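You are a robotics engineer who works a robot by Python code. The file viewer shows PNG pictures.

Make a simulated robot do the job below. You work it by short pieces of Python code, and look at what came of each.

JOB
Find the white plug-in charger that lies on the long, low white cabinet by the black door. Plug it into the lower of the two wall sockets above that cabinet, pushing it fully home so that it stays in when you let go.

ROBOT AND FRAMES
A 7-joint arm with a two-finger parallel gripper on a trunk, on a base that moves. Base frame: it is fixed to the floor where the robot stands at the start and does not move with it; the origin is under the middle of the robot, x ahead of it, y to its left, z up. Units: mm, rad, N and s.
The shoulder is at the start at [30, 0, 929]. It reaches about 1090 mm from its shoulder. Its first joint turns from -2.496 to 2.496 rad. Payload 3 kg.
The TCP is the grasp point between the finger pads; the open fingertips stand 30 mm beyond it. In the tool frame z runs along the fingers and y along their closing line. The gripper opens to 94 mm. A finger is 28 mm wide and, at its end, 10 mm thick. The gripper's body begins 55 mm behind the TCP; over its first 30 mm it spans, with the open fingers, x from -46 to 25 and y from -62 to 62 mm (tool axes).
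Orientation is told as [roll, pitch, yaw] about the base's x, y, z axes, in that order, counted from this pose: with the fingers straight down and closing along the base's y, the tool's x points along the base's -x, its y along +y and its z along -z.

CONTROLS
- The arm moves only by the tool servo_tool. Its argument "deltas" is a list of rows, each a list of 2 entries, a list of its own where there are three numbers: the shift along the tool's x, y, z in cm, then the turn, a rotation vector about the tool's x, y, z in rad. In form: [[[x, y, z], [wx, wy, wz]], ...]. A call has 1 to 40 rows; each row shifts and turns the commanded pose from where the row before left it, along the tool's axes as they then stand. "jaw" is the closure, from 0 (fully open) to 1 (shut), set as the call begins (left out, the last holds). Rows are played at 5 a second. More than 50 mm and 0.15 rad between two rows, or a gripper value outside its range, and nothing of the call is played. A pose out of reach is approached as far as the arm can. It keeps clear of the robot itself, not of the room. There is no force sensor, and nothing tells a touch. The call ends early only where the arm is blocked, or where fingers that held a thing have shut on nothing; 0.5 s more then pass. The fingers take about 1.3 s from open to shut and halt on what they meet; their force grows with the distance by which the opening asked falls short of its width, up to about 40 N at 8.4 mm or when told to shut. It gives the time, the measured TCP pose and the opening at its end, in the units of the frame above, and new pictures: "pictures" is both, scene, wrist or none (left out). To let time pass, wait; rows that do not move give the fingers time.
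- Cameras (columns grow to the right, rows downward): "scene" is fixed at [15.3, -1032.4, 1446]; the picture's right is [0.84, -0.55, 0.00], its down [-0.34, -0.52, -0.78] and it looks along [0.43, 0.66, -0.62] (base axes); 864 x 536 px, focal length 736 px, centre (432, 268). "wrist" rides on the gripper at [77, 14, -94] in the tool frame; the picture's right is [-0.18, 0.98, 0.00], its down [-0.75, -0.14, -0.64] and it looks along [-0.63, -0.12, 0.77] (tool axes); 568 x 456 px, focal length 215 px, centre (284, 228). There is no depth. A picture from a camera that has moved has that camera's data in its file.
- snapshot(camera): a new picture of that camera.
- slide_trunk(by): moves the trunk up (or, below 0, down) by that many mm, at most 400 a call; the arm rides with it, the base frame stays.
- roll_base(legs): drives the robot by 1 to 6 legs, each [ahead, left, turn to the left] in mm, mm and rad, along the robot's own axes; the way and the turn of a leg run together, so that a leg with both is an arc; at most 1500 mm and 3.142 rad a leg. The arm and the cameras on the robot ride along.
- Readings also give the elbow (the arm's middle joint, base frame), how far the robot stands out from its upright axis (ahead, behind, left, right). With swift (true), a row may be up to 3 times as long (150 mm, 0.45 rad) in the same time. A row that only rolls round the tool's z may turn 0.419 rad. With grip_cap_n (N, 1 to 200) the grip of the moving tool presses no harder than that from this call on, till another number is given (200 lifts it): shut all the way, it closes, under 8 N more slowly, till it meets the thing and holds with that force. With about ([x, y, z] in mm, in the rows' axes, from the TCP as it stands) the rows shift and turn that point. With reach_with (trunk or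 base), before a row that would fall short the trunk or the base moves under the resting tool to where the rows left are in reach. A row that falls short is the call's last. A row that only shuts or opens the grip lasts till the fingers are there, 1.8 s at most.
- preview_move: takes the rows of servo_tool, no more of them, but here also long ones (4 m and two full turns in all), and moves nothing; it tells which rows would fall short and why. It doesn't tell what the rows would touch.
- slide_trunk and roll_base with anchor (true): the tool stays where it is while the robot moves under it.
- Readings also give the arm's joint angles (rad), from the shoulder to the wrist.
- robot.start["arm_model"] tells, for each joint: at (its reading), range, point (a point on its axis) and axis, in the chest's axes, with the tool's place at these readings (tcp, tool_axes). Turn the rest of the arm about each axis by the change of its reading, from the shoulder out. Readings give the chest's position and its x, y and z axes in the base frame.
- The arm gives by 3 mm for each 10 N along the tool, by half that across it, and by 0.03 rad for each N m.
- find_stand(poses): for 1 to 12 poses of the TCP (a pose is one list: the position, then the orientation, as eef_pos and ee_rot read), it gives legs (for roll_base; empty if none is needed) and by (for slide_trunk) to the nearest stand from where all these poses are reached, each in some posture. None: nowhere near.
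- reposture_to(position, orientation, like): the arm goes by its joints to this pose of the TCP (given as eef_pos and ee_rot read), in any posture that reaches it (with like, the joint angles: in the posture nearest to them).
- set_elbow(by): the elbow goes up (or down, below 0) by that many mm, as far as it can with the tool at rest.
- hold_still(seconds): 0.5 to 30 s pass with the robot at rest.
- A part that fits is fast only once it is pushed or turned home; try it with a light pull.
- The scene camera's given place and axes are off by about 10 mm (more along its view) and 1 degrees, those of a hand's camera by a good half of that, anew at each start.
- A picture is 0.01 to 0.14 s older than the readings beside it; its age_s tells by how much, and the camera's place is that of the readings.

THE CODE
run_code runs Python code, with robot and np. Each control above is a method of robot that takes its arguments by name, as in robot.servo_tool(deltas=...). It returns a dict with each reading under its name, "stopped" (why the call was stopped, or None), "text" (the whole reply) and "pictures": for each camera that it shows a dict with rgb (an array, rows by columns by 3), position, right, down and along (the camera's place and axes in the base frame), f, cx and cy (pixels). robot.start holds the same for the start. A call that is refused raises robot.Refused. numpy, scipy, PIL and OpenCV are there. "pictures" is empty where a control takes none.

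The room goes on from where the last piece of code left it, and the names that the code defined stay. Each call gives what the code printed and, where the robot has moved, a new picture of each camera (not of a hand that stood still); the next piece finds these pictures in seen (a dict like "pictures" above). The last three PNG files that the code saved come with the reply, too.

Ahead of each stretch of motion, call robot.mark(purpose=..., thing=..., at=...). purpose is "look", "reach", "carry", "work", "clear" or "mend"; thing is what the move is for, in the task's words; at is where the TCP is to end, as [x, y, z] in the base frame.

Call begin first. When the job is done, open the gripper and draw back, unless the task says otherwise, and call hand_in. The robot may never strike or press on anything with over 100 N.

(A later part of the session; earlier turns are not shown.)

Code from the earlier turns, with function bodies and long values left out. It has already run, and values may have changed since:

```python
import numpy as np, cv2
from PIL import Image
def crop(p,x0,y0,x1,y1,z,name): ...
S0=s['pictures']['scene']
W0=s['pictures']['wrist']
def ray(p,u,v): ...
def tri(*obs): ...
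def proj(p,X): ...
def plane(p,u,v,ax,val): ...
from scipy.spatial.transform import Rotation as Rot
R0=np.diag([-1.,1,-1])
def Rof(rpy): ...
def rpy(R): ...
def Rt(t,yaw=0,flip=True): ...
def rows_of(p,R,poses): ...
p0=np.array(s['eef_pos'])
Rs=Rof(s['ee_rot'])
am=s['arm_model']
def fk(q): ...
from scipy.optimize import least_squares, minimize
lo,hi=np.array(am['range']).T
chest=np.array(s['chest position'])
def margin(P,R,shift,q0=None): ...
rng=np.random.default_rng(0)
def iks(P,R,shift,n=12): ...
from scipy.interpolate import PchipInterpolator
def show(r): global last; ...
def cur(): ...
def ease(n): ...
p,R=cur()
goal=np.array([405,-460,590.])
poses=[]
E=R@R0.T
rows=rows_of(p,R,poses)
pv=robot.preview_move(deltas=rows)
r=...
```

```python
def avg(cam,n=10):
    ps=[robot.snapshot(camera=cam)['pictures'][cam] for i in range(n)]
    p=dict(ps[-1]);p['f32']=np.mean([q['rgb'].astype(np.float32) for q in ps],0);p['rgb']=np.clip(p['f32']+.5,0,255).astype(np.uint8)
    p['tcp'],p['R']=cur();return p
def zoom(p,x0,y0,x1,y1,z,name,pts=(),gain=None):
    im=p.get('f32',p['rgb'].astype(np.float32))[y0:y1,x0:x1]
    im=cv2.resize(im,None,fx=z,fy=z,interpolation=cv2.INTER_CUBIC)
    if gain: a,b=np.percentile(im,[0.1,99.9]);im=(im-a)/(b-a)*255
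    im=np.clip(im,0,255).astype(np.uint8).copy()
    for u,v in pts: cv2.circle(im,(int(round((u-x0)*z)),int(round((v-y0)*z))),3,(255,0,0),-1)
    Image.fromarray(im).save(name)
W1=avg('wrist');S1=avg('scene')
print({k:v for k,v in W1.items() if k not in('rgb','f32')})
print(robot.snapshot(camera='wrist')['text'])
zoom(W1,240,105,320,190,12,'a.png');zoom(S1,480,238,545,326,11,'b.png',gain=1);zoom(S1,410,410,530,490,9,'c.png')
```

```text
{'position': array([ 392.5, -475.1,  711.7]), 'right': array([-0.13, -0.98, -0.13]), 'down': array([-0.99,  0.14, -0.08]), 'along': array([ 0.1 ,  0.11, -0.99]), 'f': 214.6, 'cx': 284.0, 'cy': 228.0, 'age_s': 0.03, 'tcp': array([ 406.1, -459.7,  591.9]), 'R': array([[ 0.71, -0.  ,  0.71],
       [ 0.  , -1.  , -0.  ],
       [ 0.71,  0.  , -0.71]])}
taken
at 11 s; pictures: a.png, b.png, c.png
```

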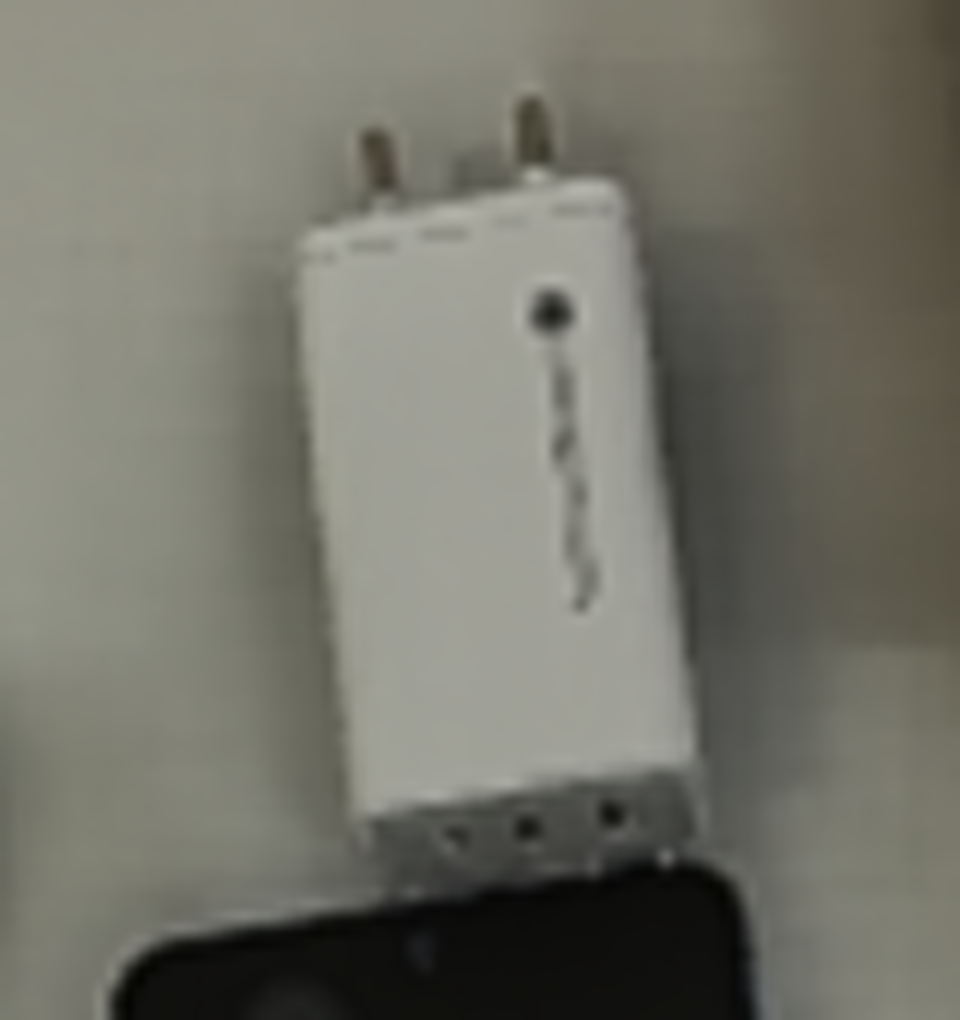

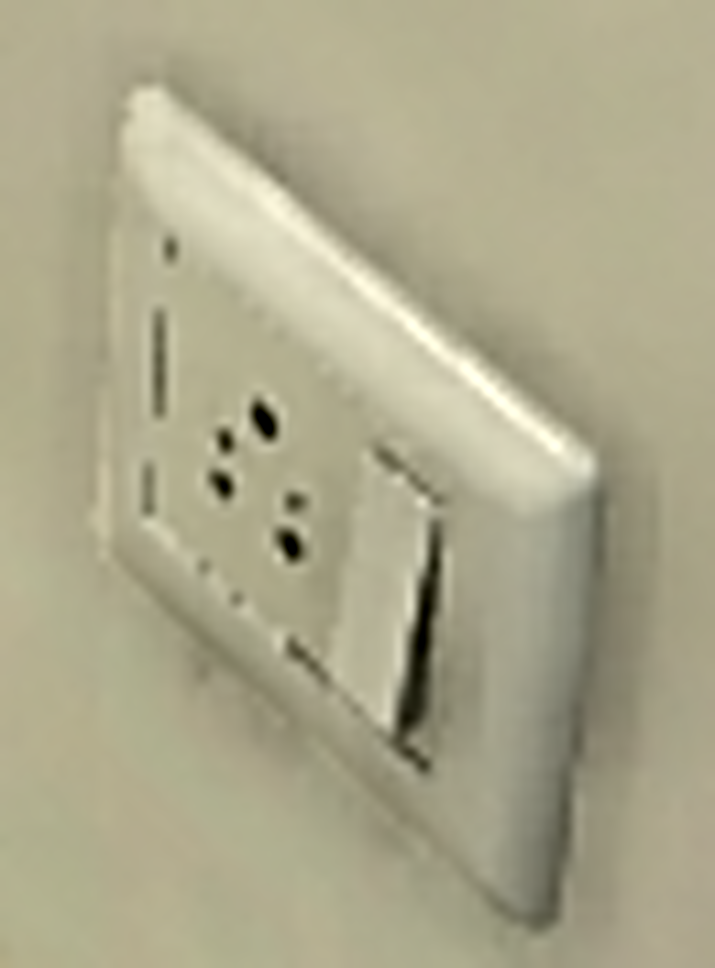

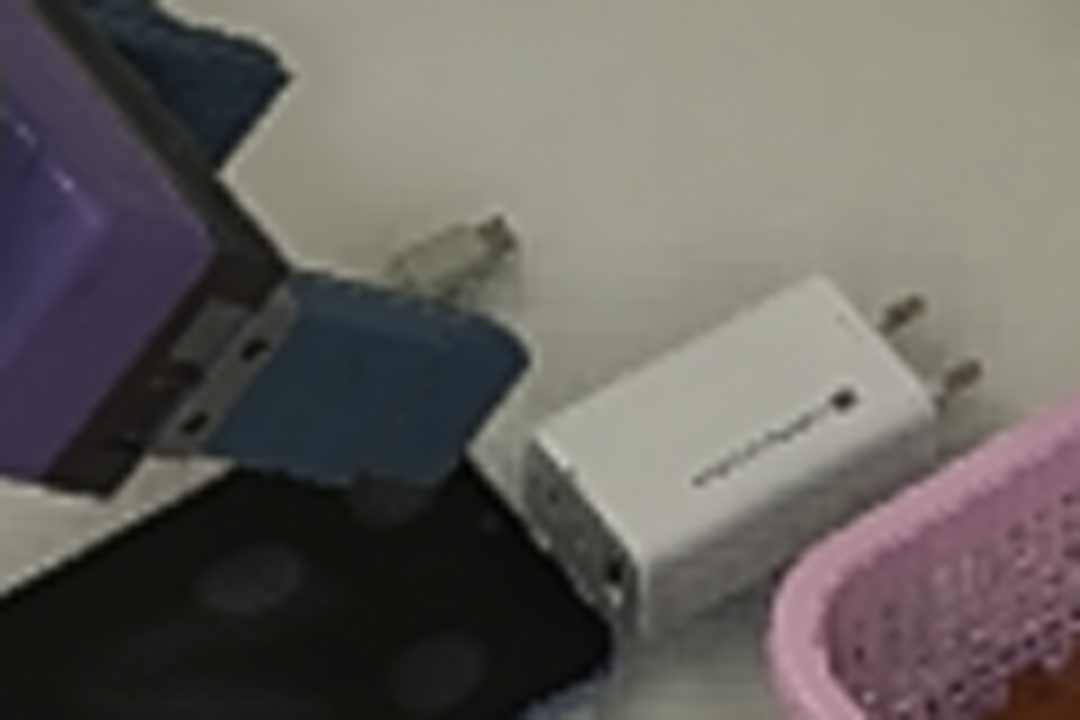

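```python
z1=lambda x,y:(240+x/12,105+y/12)
F={'bl':((469.2,458.3),(315,192.4),z1(352,818)),'br':((481.5,472),(301.8,194.3),z1(700,762)),'fl':((500.8,440.5),(316.3,212.3),z1(295,232)),'fr':((514,455),(304.5,214),z1(625,172)),
'pl':((512.4,443.7),(313.6,214.8),z1(373,126)),'pr':((518.8,451),(307.6,215.8),z1(530,94)),'logo':((503.7,454.5),(307,209.4),z1(551,311)),'phone':((478,481.5),(300.5,190),z1(740,857))}
for k,(a,b,c) in F.items(): print(k,*tri((S0,*a),(W0,*b),(W1,*c)),'|SW1',*tri((S0,*a),(W1,*c)),'|WW',*tri((W0,*b),(W1,*c)),plane(W1,*c,2,467))
print('wall',plane(W1,5,111,2,440),plane(W1,150,80,2,440),plane(W1,300,47,2,440))
zoom(W1,0,0,400,260,3.5,'a.png')
```

```text
bl [ 482.05 -438.82  457.28] [6.5, 2.6, 5.0] |SW1 [ 485.25 -434.43  447.12] [5.3, 5.3] |WW [ 487.   -438.4   454.63] [2.2, 2.2] [ 483.41 -438.2   467.  ]
br [ 480.16 -474.41  461.1 ] [5.5, 2.2, 4.9] |SW1 [ 481.85 -472.02  455.88] [4.9, 4.9] |WW [ 490.16 -474.68  446.81] [2.0, 2.0] [ 482.92 -472.89  467.  ]
fl [ 540.42 -442.81  467.86] [5.7, 2.5, 3.9] |SW1 [ 542.5  -440.51  461.91] [4.6, 4.6] |WW [ 534.99 -443.15  480.76] [1.4, 1.4] [ 544.67 -440.12  467.  ]
fr [ 542.5  -476.17  464.13] [5.6, 2.9, 3.6] |SW1 [ 543.93 -474.37  458.94] [4.3, 4.3] |WW [ 540.48 -475.52  471.99] [1.7, 1.7] [ 543.98 -473.83  467.  ]
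pl [ 559.44 -450.49  453.44] [5.0, 2.0, 3.8] |SW1 [ 561.27 -448.58  448.69] [4.2, 4.2] |WW [ 552.81 -450.67  466.98] [1.6, 1.6] [ 554.12 -449.42  467.  ]
pr [ 559.65 -467.84  453.08] [5.3, 2.6, 4.1] |SW1 [ 561.65 -465.69  447.7 ] [4.4, 4.4] |WW [ 552.99 -467.41  466.96] [2.1, 2.1] [ 554.08 -465.55  467.  ]
logo [ 528.57 -466.94  464.63] [5.3, 2.3, 4.2] |SW1 [ 530.49 -464.74  459.21] [4.5, 4.5] |WW [ 532.35 -466.42  463.58] [2.0, 2.0] [ 531.18 -464.62  467.  ]
phone [ 474.48 -476.59  444.77] [7.5, 2.8, 5.5] |SW1 [ 475.82 -474.16  438.39] [6.3, 6.3] |WW [ 483.97 -477.04  432.87] [1.6, 1.6] [ 472.87 -475.41  467.  ]
wall [671.81 -18.39 440.  ] [ 664.9  -275.09  440.  ] [ 660.25 -498.17  440.  ]
at 11 s; pictures: a.png
```

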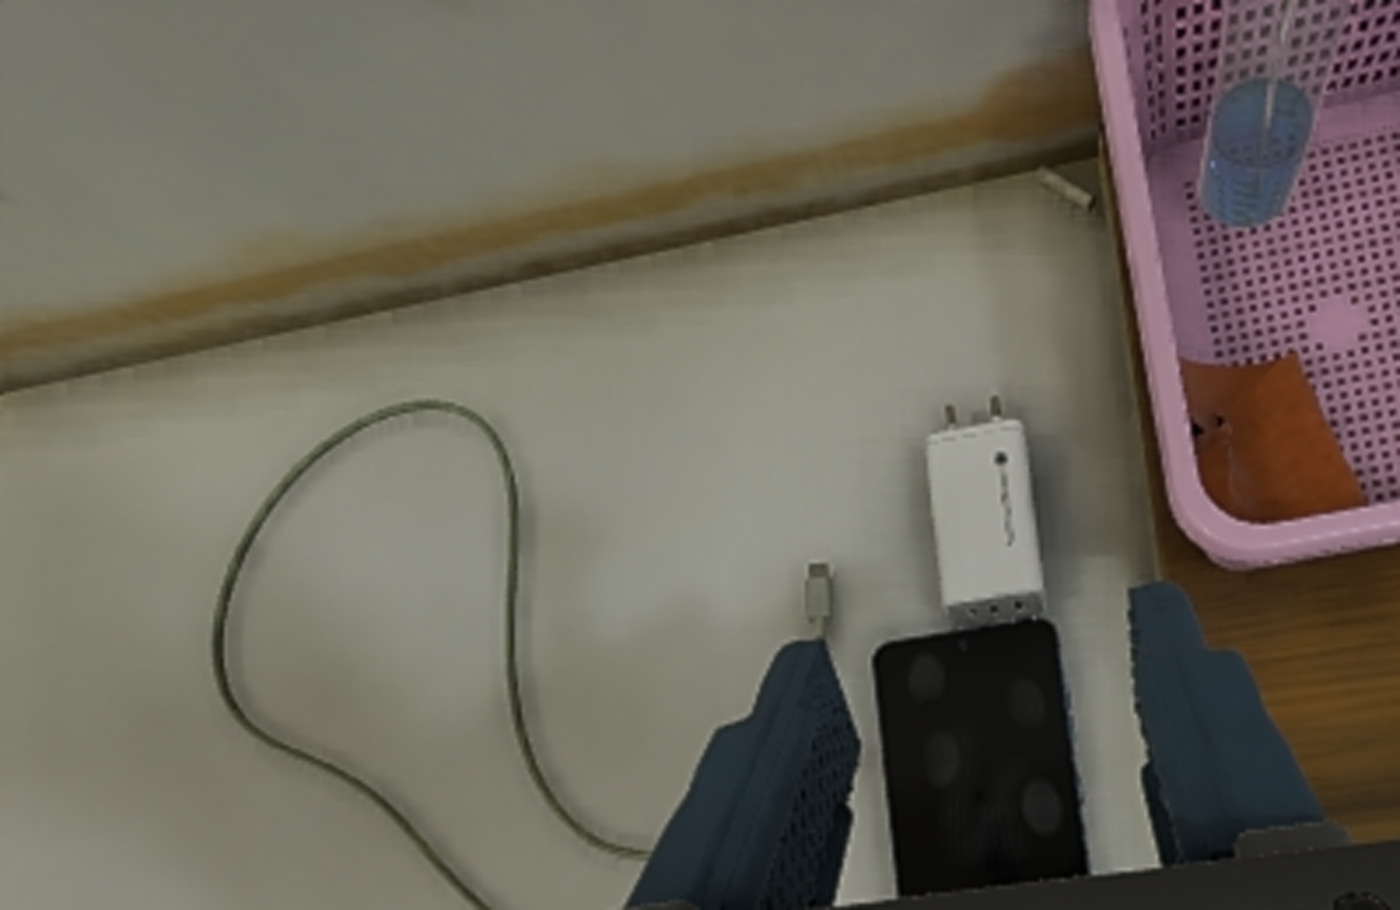

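```python
def path(wps,Rg=None,step=25,n=None):
    p,R=cur();Rg=R if Rg is None else Rg
    P=np.vstack([p]+[np.array(w,float) for w in wps]);d=np.r_[0,np.cumsum(np.linalg.norm(np.diff(P,axis=0),axis=1))]
    f=PchipInterpolator(d/d[-1],P);rv=Rot.from_matrix(Rg@R.T).as_rotvec()
    n=n or max(2,int(np.ceil(d[-1]/step)),int(np.ceil(np.linalg.norm(rv)/.08)))
    return rows_of(p,R,[(f(a),Rot.from_rotvec(rv*a).as_matrix()@R) for a in ease(n)])
def go(wps,Rg=None,step=25,n=None,**kw):
    rows=path(wps,Rg,step,n);pv=robot.preview_move(deltas=rows)
    if 'every row' not in pv['text']: print('NOT MOVED',pv['text']);return
    r=robot.servo_tool(deltas=rows,**kw);show(r);return r
p,R=cur()
print(robot.preview_move(deltas=rows_of(p,R,[(q,Rt(45)) for q in ([475,-457,512],[490,-457,466],[490,-457,520],[520,-280,650],[605,-280,650])]))['text'])
r=go([[478,-457,512]],Rt(45,-0.015),step=18)
W2=avg('wrist');S2=avg('scene')
zoom(W2,200,110,360,270,6,'a.png');zoom(S2,420,400,560,510,7,'c.png')
```

```text
every row is in reach
{'stopped': None, 't': 13.7, 'eef_pos': [476.9, -455.9, 511.9], 'ee_rot': [-0.007, 0.784, 3.126], 'opening': 59.9, 'joint angles': [0.904, 0.581, -0.07, 0.38, -0.665, -0.29, 3.007], 'robot x, y, heading': [-14.0, -170.4, -0.008], 'trunk travel left (down, up)': [-21.0, 369.0]}
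at 14 s; pictures: scene, wrist, a.png, c.png
```

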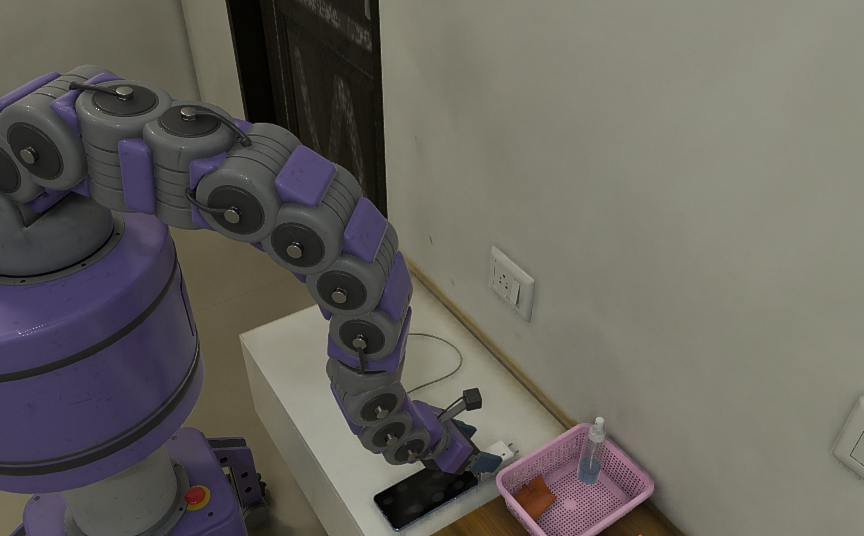

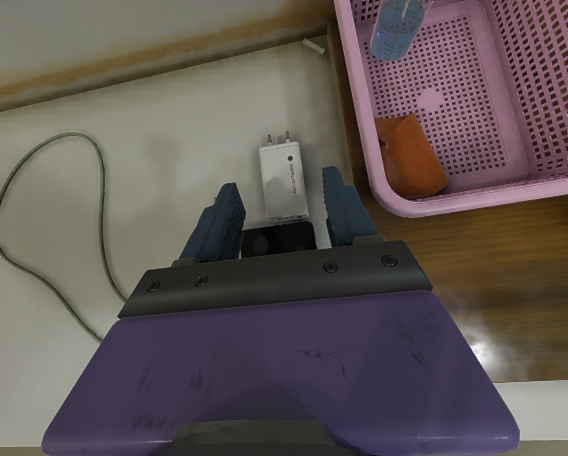

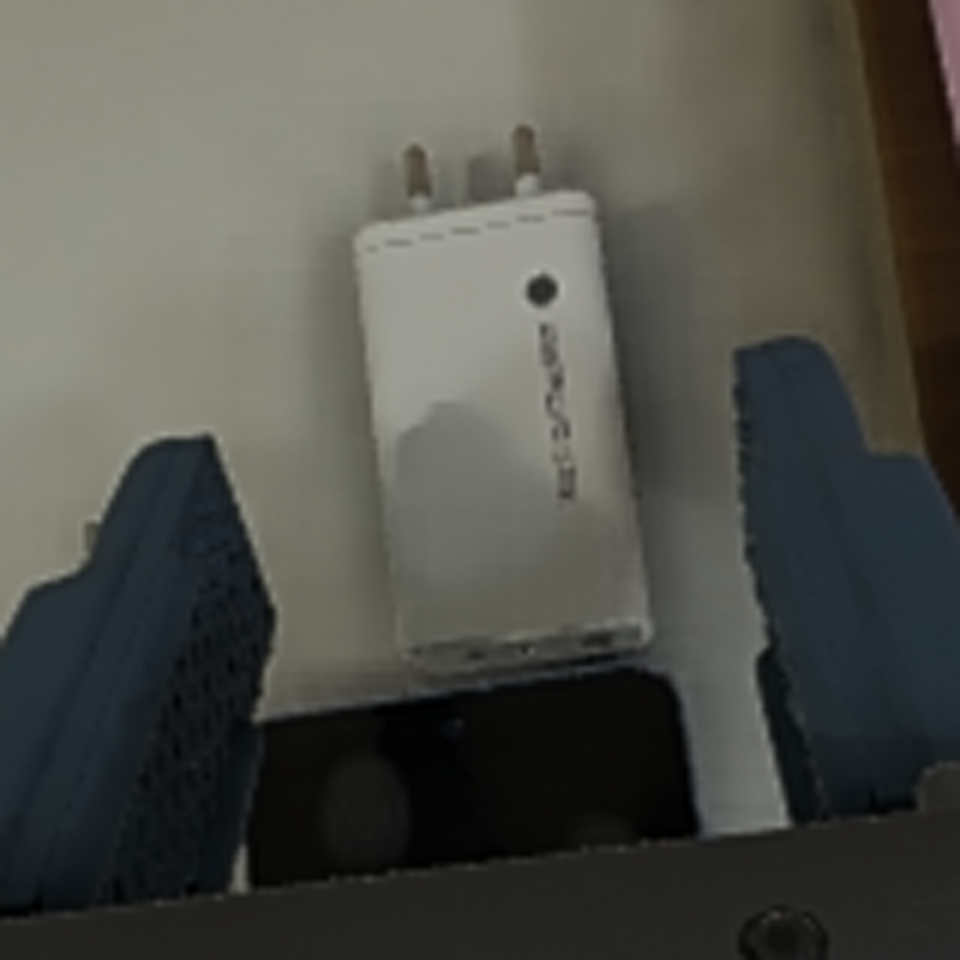

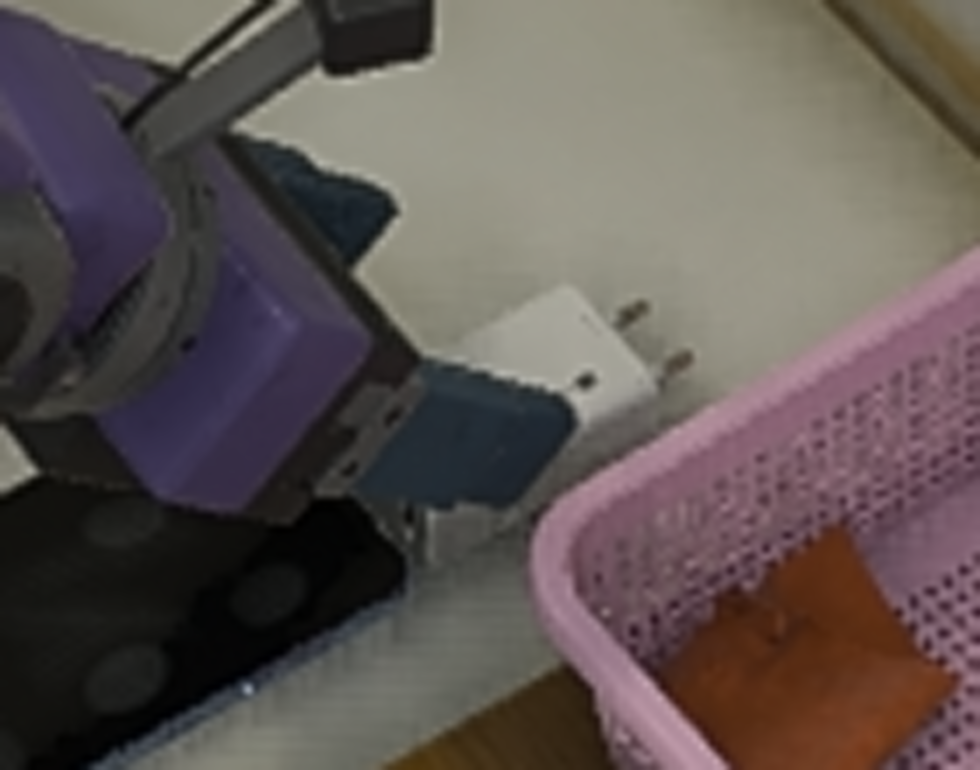

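```python
z2=lambda x,y:(200+x/6,110+y/6)
F2={'bl':z2(398,648),'br':z2(654,619),'fl':z2(352,229),'fr':z2(597,187),'pl':z2(414,143),'pr':z2(523,123),'logo':z2(541.5,289.5)}
for k,c in F2.items(): print(k,*tri((W1,*F[k][2]),(W2,*c)))
print('phone cam',*tri((W1,*z1(421,950)),(W2,*z2(453,724))))
# top-down rectified views on the cabinet plane
def rect(p,z,x0=260,x1=700,y0=-720,y1=80,sc=1.5):
    ys=np.arange(y1,y0,-1/sc);xs=np.arange(x1,x0,-1/sc);Y,X=np.meshgrid(ys,xs)
    D=np.stack([X,Y,np.full_like(X,z)],-1)-p['position'];zz=D@p['along']
    u=p['cx']+p['f']*(D@p['right'])/zz-.5;v=p['cy']+p['f']*(D@p['down'])/zz-.5
    return cv2.remap(p['rgb'],u.astype(np.float32),v.astype(np.float32),cv2.INTER_CUBIC)
g=lambda a:cv2.cvtColor(a,cv2.COLOR_RGB2GRAY)
Image.fromarray(np.dstack([g(rect(p,436)) for p in (W0,W1,W2)])).save('a.png')
zoom(W2,165,150,400,290,6,'b.png',pts=[proj(W2,W2['tcp']+W2['R']@np.array([x,y,z])) for x in (14,-14) for y in (30,-30) for z in (30,0)],gain=1)
W0['tcp'],W0['R']=p0,Rs
zoom(W0,130,140,450,290,4.5,'c.png',pts=[proj(W0,p0+Rs@np.array([x,y,z])) for x in (14,-14) for y in (47,-47) for z in (30,0)],gain=1)
```

```text
bl [ 496.2  -432.72  432.83] [0.3, 0.3]
br [ 493.4  -472.86  438.67] [0.2, 0.2]
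fl [ 565.33 -434.99  434.23] [0.5, 0.5]
fr [ 563.11 -474.21  436.27] [0.6, 0.6]
pl [ 591.42 -443.54  410.49] [0.1, 0.1]
pr [ 587.28 -463.8   416.71] [0.2, 0.2]
logo [ 548.18 -463.53  436.99] [0.2, 0.2]
phone cam [ 484.25 -437.04  418.32] [0.1, 0.1]
at 14 s; pictures: a.png, b.png, c.png
```

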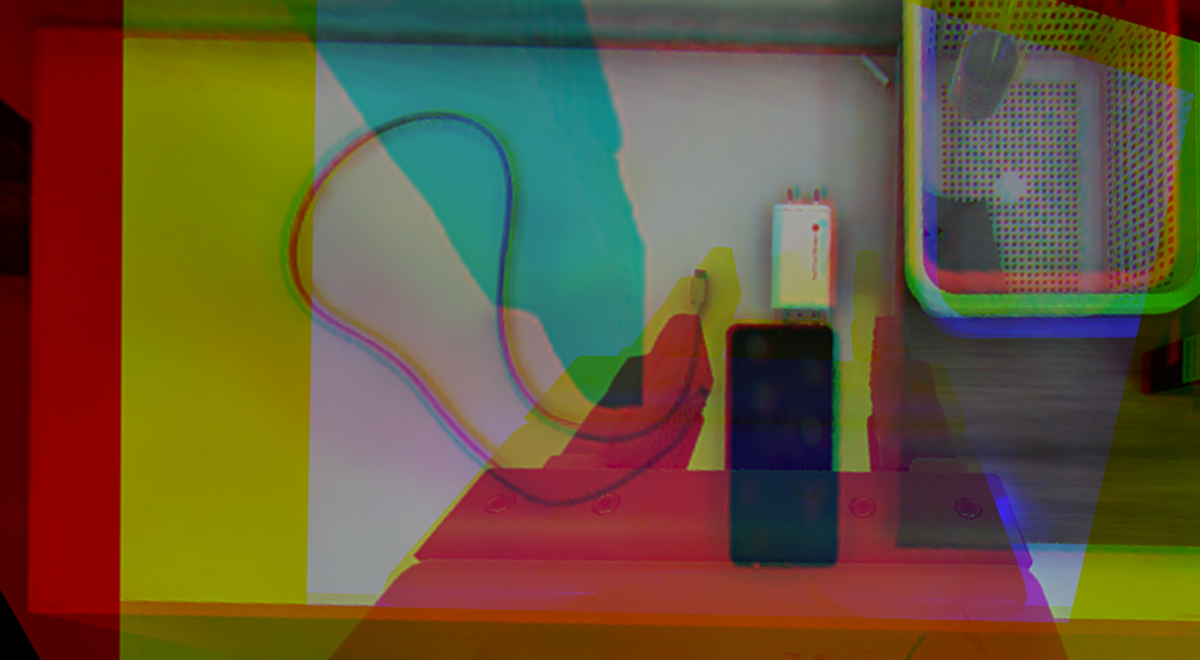

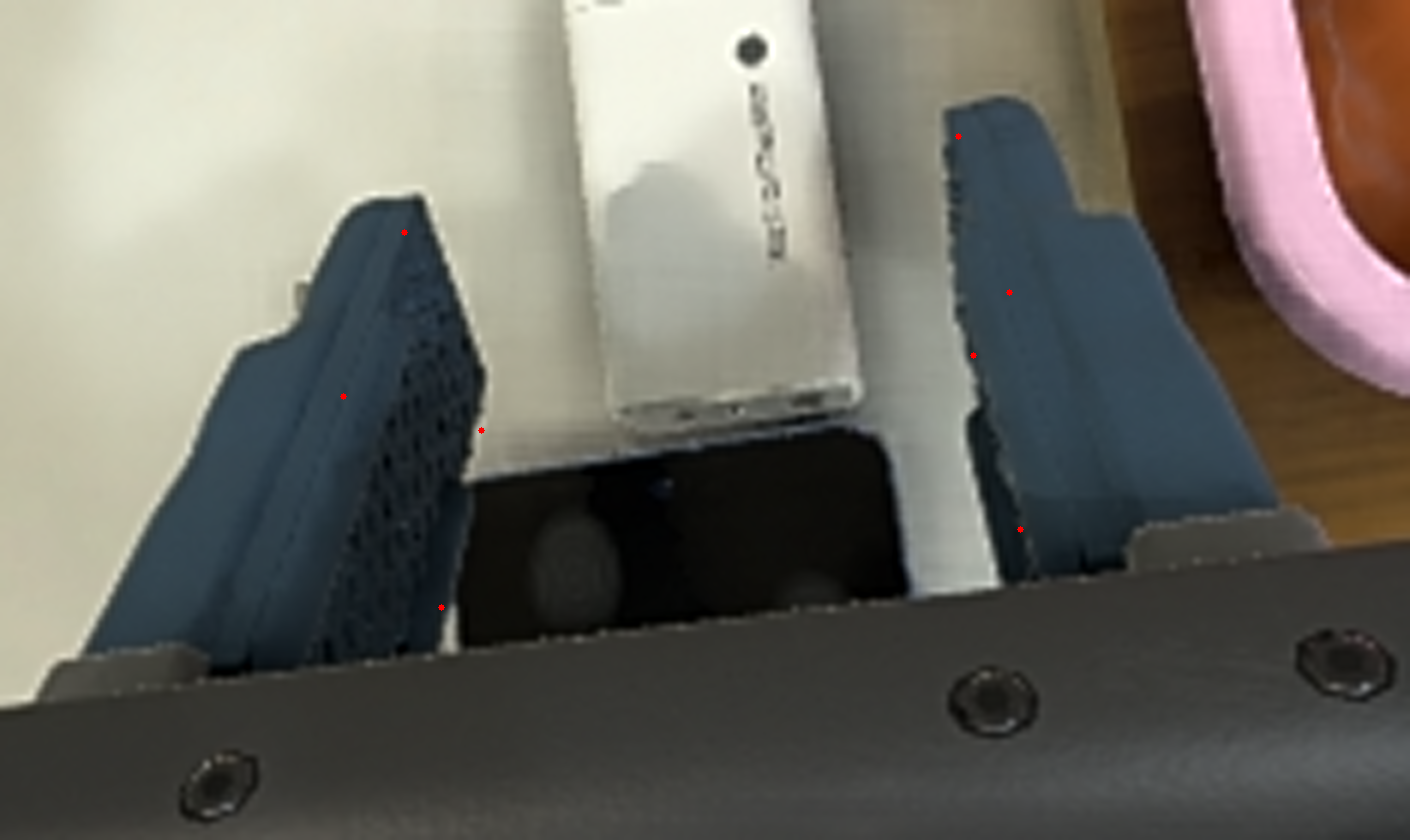

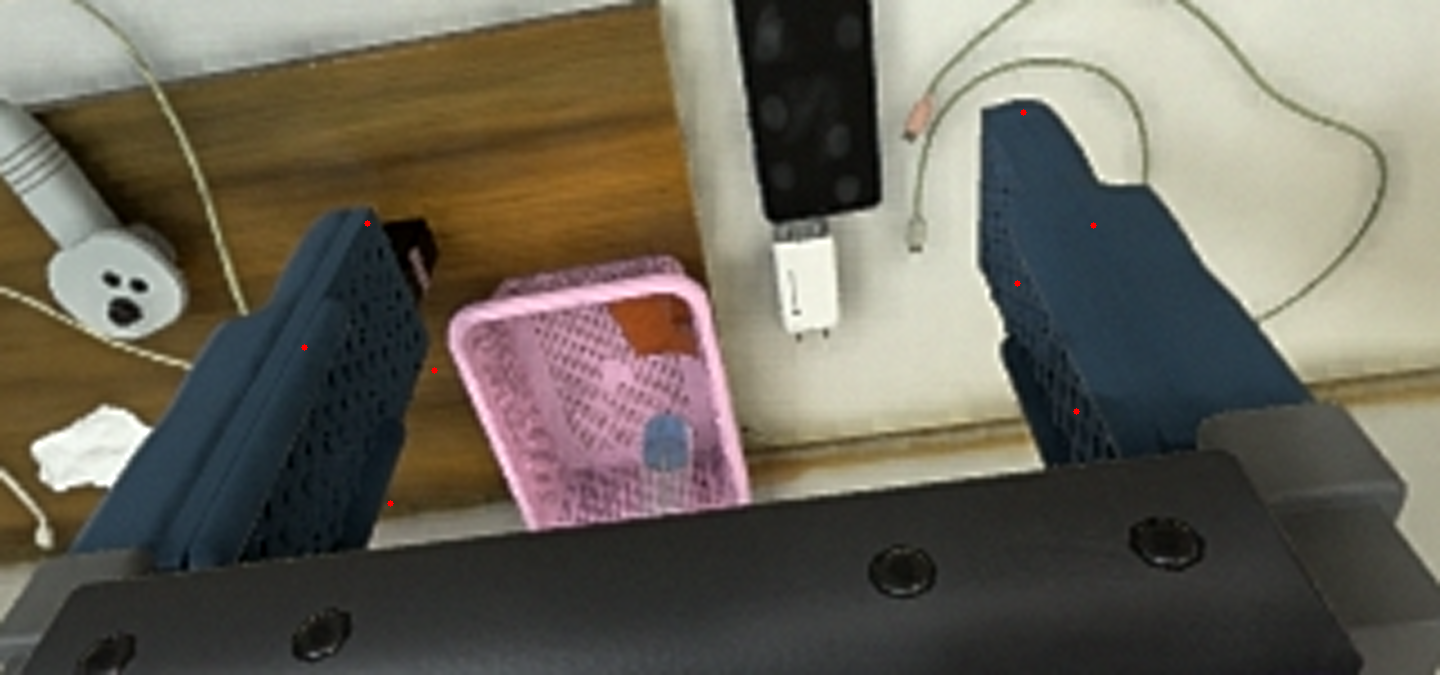

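```python
np.set_printoptions(precision=4,suppress=True)
def Rc(p): return np.column_stack([p['right'],p['down'],p['along']])
for p in (W0,W1,W2):
    print(p['R'].T@(p['position']-p['tcp']),Rot.from_matrix(p['R'].T@Rc(p)).as_rotvec())
print(last['text'])
np.set_printoptions(precision=2,suppress=True)
from scipy.ndimage import map_coordinates, gaussian_filter
def gray(p): return p.get('f32',p['rgb'].astype(np.float32)).mean(2)
def edge(p,a,b,n=30,w=3,sign=0,img=None):
    G=gaussian_filter(gray(p) if img is None else img,0.6);a=np.array(a,float);b=np.array(b,float);t=(b-a)/np.linalg.norm(b-a);nn=np.array([-t[1],t[0]]);out=[]
    ss=np.arange(-w,w+.01,.05)
    for f in np.linspace(0,1,n):
        c=a+(b-a)*f;pr=0
        for k in (-1.5,-.75,0,.75,1.5):
            P=c+k*t+ss[:,None]*nn;pr=pr+map_coordinates(G,[P[:,1]-.5,P[:,0]-.5],order=3,mode='nearest')
        d=np.gradient(pr);d=np.abs(d) if sign==0 else d*sign
        out.append(c+ss[np.argmax(d)]*nn)
    return np.array(out)
for nm,p,a,b in (('W0 front',W0,(150,135),(550,63)),('W0 foot',W0,(5,149),(470,60.5)),('W2 body',W2,(125,319),(425,290)),('W1 wall',W1,(4,111),(290,49))):
    e=edge(p,a,b,20,4);c=np.polyfit(e[:,0],e[:,1],1);print(nm,e[:,1]-np.polyval(c,e[:,0]))
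zoom(W1,0,0,568,456,2.5,'a.png');zoom(W2,0,0,568,456,2.5,'b.png')
```

```text
[ 75.8026  13.2086 -94.7094] [-0.5066 -0.6104  1.6738]
[ 75.0181  15.9171 -94.3032] [-0.5059 -0.609   1.6766]
[ 76.7715  15.9311 -94.1553] [-0.5063 -0.6073  1.6774]
t: 13.7
eef_pos: [476.9, -455.9, 511.9]
ee_rot: [-0.007, 0.784, 3.126]
opening: 59.9
joint angles: [0.904, 0.581, -0.07, 0.38, -0.665, -0.29, 3.007]
elbow: [299.2, -476.5, 905.2]
joints allow a turn about the tool's z of: [0.0, -6.283]
trunk travel left (down, up): [-21.0, 369.0]
robot x, y, heading: [-14.0, -170.4, -0.008]
stands out: [521.0, 272.0, 254.0, 381.0]
chest position: [-9.7, -171.6, 1013.4]
chest axes: [[1.0, -0.0001, -0.002], [0.0001, 1.0, 0.0021], [0.002, -0.0021, 1.0]]
W0 front [-0.39  0.1   0.03  0.07 -0.05 -0.02  0.11  0.1   0.13  0.16  0.04  0.02
  0.01 -0.11 -0.03 -0.1  -0.02 -0.03 -0.   -0.02]
W0 foot [ 0.07  0.02  0.02  0.13 -0.08 -0.18 -0.07  0.03 -0.02 -0.07  0.03 -0.02
  0.04  0.04  0.04 -0.01  0.09 -0.01 -0.11  0.05]
W2 body [-0.01  0.12 -0.05  0.08 -0.14 -0.01  0.17 -0.05  0.08 -0.14  0.09 -0.13
  0.1  -0.17  0.06 -0.16  0.02 -0.2  -0.07  0.41]
W1 wall [ 0.    0.05 -0.07 -0.02  0.07  0.01 -0.05 -0.    0.09 -0.02 -0.03 -0.09
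  0.01 -0.   -0.01 -0.02  0.03 -0.03  0.11 -0.05]
at 14 s; pictures: a.png, b.png
```

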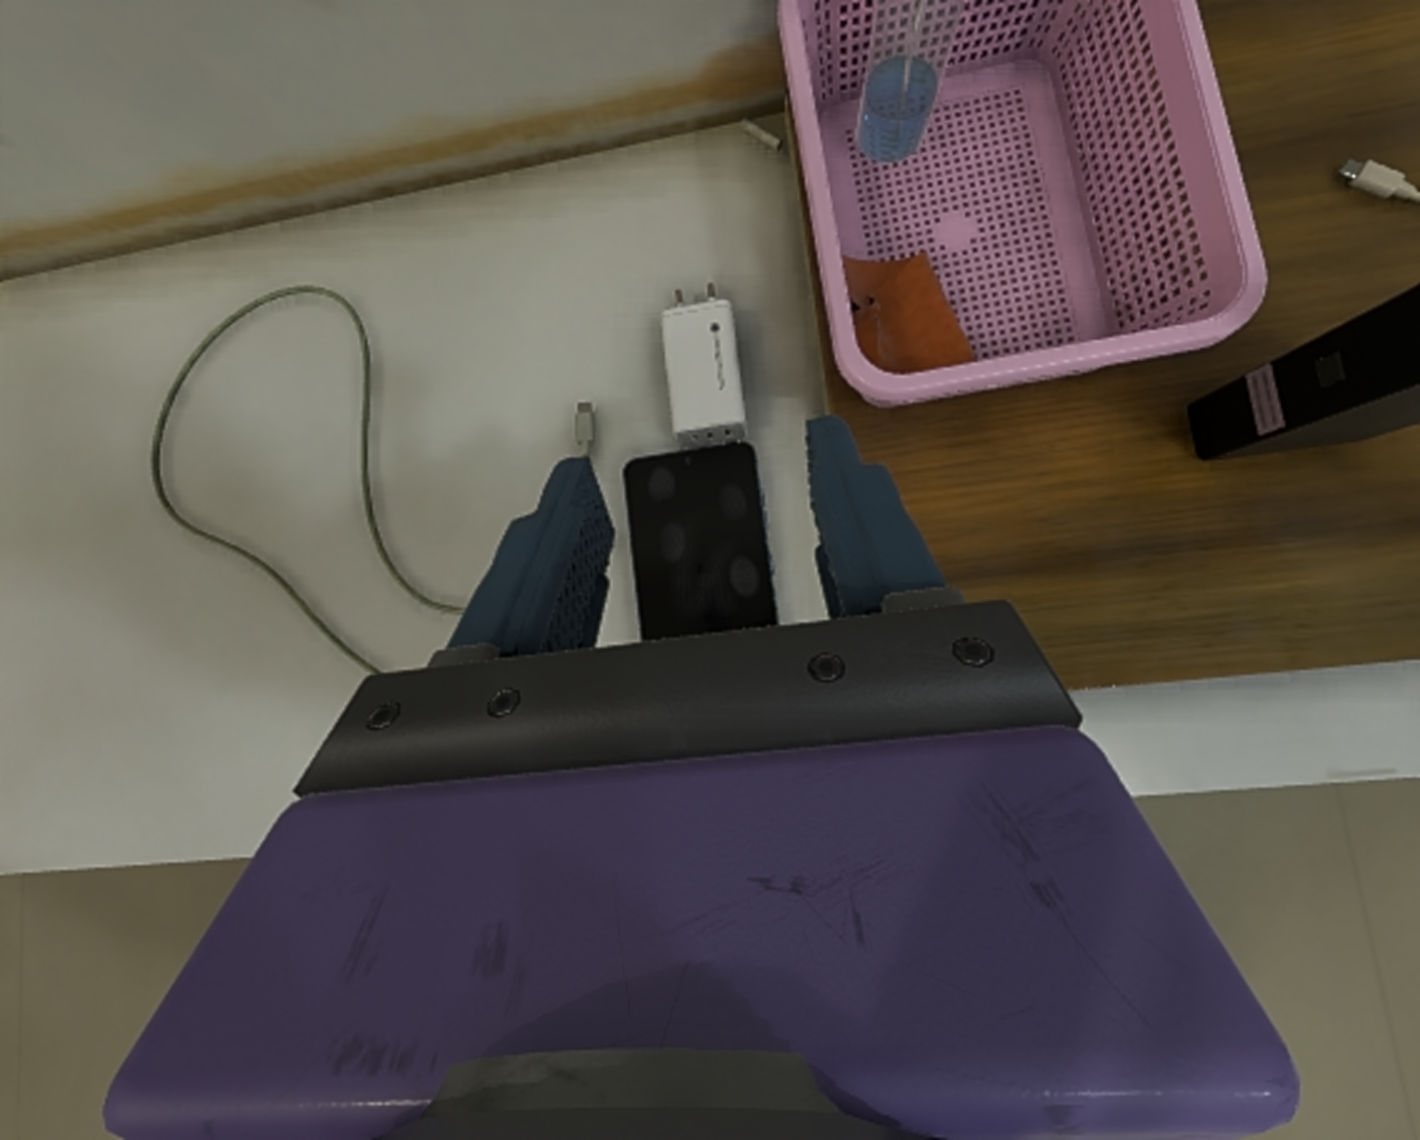

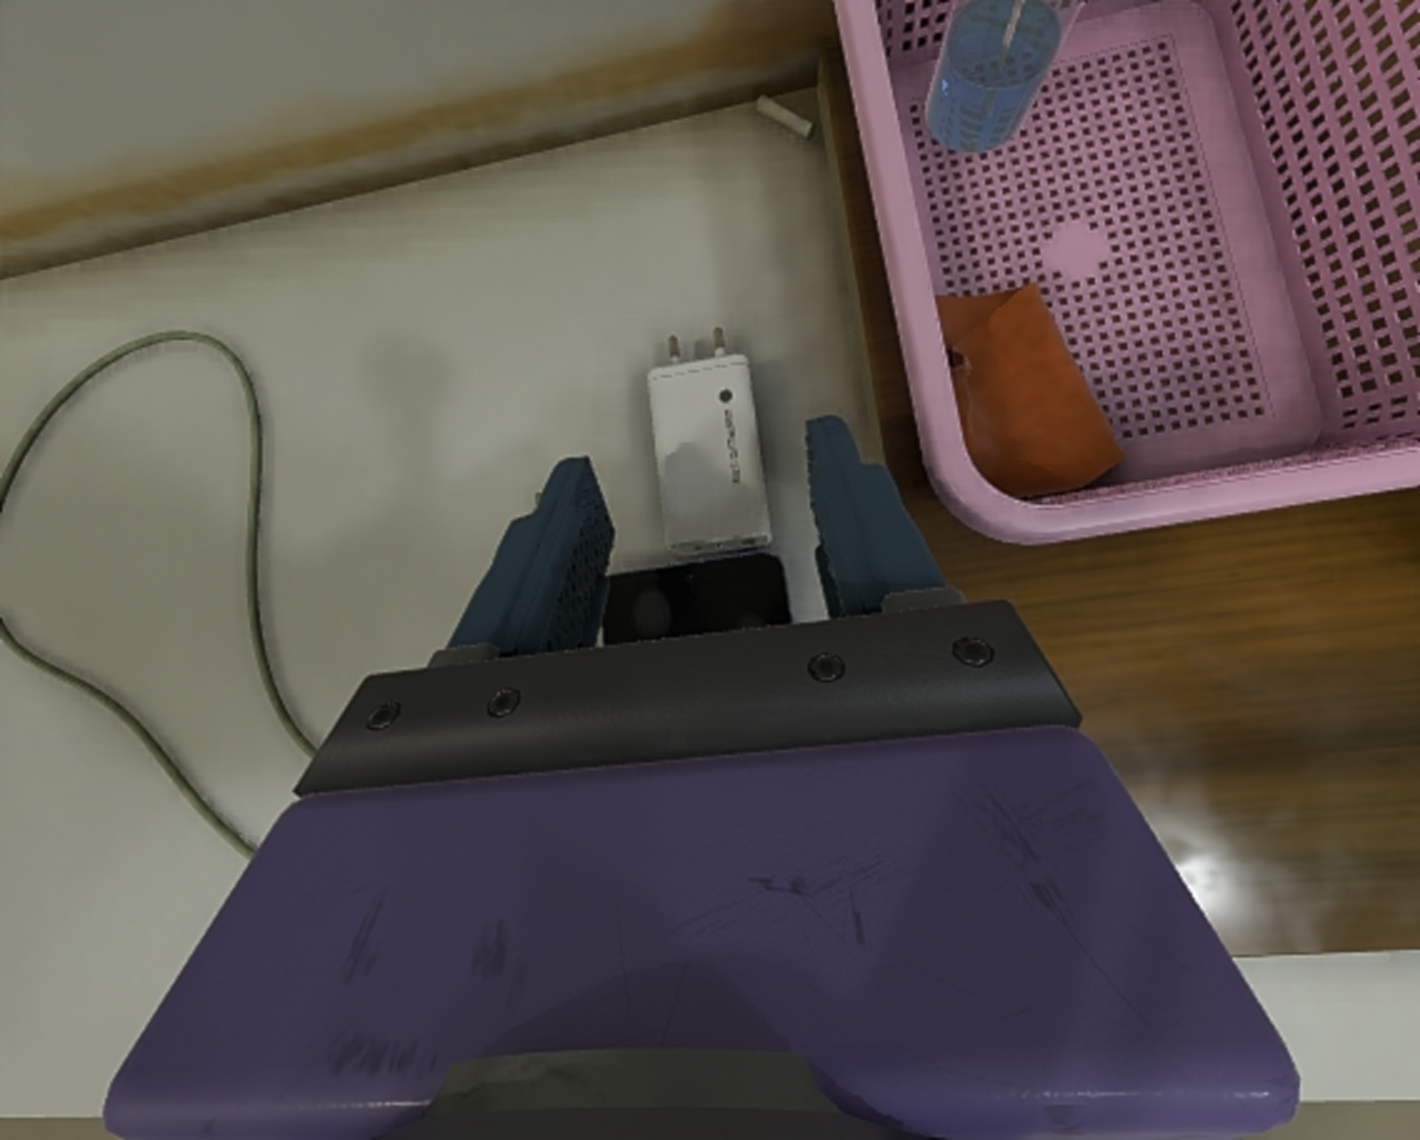

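```python
from scipy.interpolate import splprep,splev
rp=np.array([(697,335),(685,395),(650,430),(610,440),(560,428),(520,390),(502,330),(503,260),(510,190),(500,145),(470,120),(430,115),(380,130),(335,165),(305,205),(293,250),(310,300),(350,327),(400,362),(440,410),(490,465),(550,502),(610,487),(660,450)],float)
cw=np.column_stack([700-rp[:,1]/1.5,80-rp[:,0]/1.5])
tck,_=splprep(cw.T,s=10);uu=np.linspace(0,1,70);C=np.array(splev(uu,tck)).T;T=np.array(splev(uu,tck,der=1)).T;T/=np.linalg.norm(T,axis=1)[:,None];N=np.column_stack([-T[:,1],T[:,0]])
def ridge(p,z=436,w=5):
    G=gaussian_filter(gray(p),.5);out={};ss=np.arange(-w-2,w+2.01,.05)
    for i in range(len(C)):
        c=proj(p,[*C[i],z]);t=proj(p,[*(C[i]+T[i]),z])-c;t/=np.linalg.norm(t);nn=np.array([-t[1],t[0]])
        if not(8<c[0]<G.shape[1]-8 and 8<c[1]<G.shape[0]-8):continue
        pr=np.mean([map_coordinates(G,(c+k*t+ss[:,None]*nn-.5)[:,::-1].T,order=1) for k in (-1.5,-.75,0,.75,1.5)],0)
        pr=gaussian_filter(pr,6);j=np.argmin(pr);bg=np.median(pr)
        if min(pr[0],pr[-1])<.85*bg or bg<85 or pr[j]>.9*bg or abs(ss[j])>w or (pr<.85*bg).mean()>.4:continue
        wt=np.clip((bg+pr[j])/2+.2*(bg-pr[j])-pr,0,None)*(abs(ss-ss[j])<3);out[i]=c+nn*(wt@ss/wt.sum())
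    return out
cab={'W0':ridge(W0),'W1':ridge(W1),'W2':ridge(W2,w=6),'S':ridge(S0,w=9)}
print({k:len(v) for k,v in cab.items()})
zoom(S0,230,260,600,536,3.5,'a.png',pts=cab['S'].values())
def tiles(lst,name,h=16,z=12,cols=4):
    ims=[]
    for p,u,v in lst:
        x0,y0=int(u)-h,int(v)-h;im=p.get('f32',p['rgb'].astype(np.float32))[y0:y0+2*h,x0:x0+2*h]
        im=cv2.resize(im,None,fx=z,fy=z,interpolation=cv2.INTER_CUBIC);im=np.clip((np.clip(im,0,None)/im.max())**.7*255,0,255).astype(np.uint8).copy()
        cv2.circle(im,(int((u-x0)*z),int((v-y0)*z)),3,(255,0,0),-1);ims.append(im)
    while len(ims)%cols: ims.append(ims[0]*0)
    Image.fromarray(np.vstack([np.hstack(ims[i:i+cols]) for i in range(0,len(ims),cols)])).save(name)
tiles([(W0,213,186.5),(W0,348.5,164),(W2,234.7,182.3),(W2,322.7,167.8),(S0,350.5,404),(S0,309.5,348),(S1,469,450),(S1,442.5,418.5),(S2,502.5,459),(S2,477,430),(S0,373.5,396),(S2,493.5,472.5)],'b.png')
```

```text
{'W0': 53, 'W1': 48, 'W2': 19, 'S': 53}
at 14 s; pictures: a.png, b.png
```

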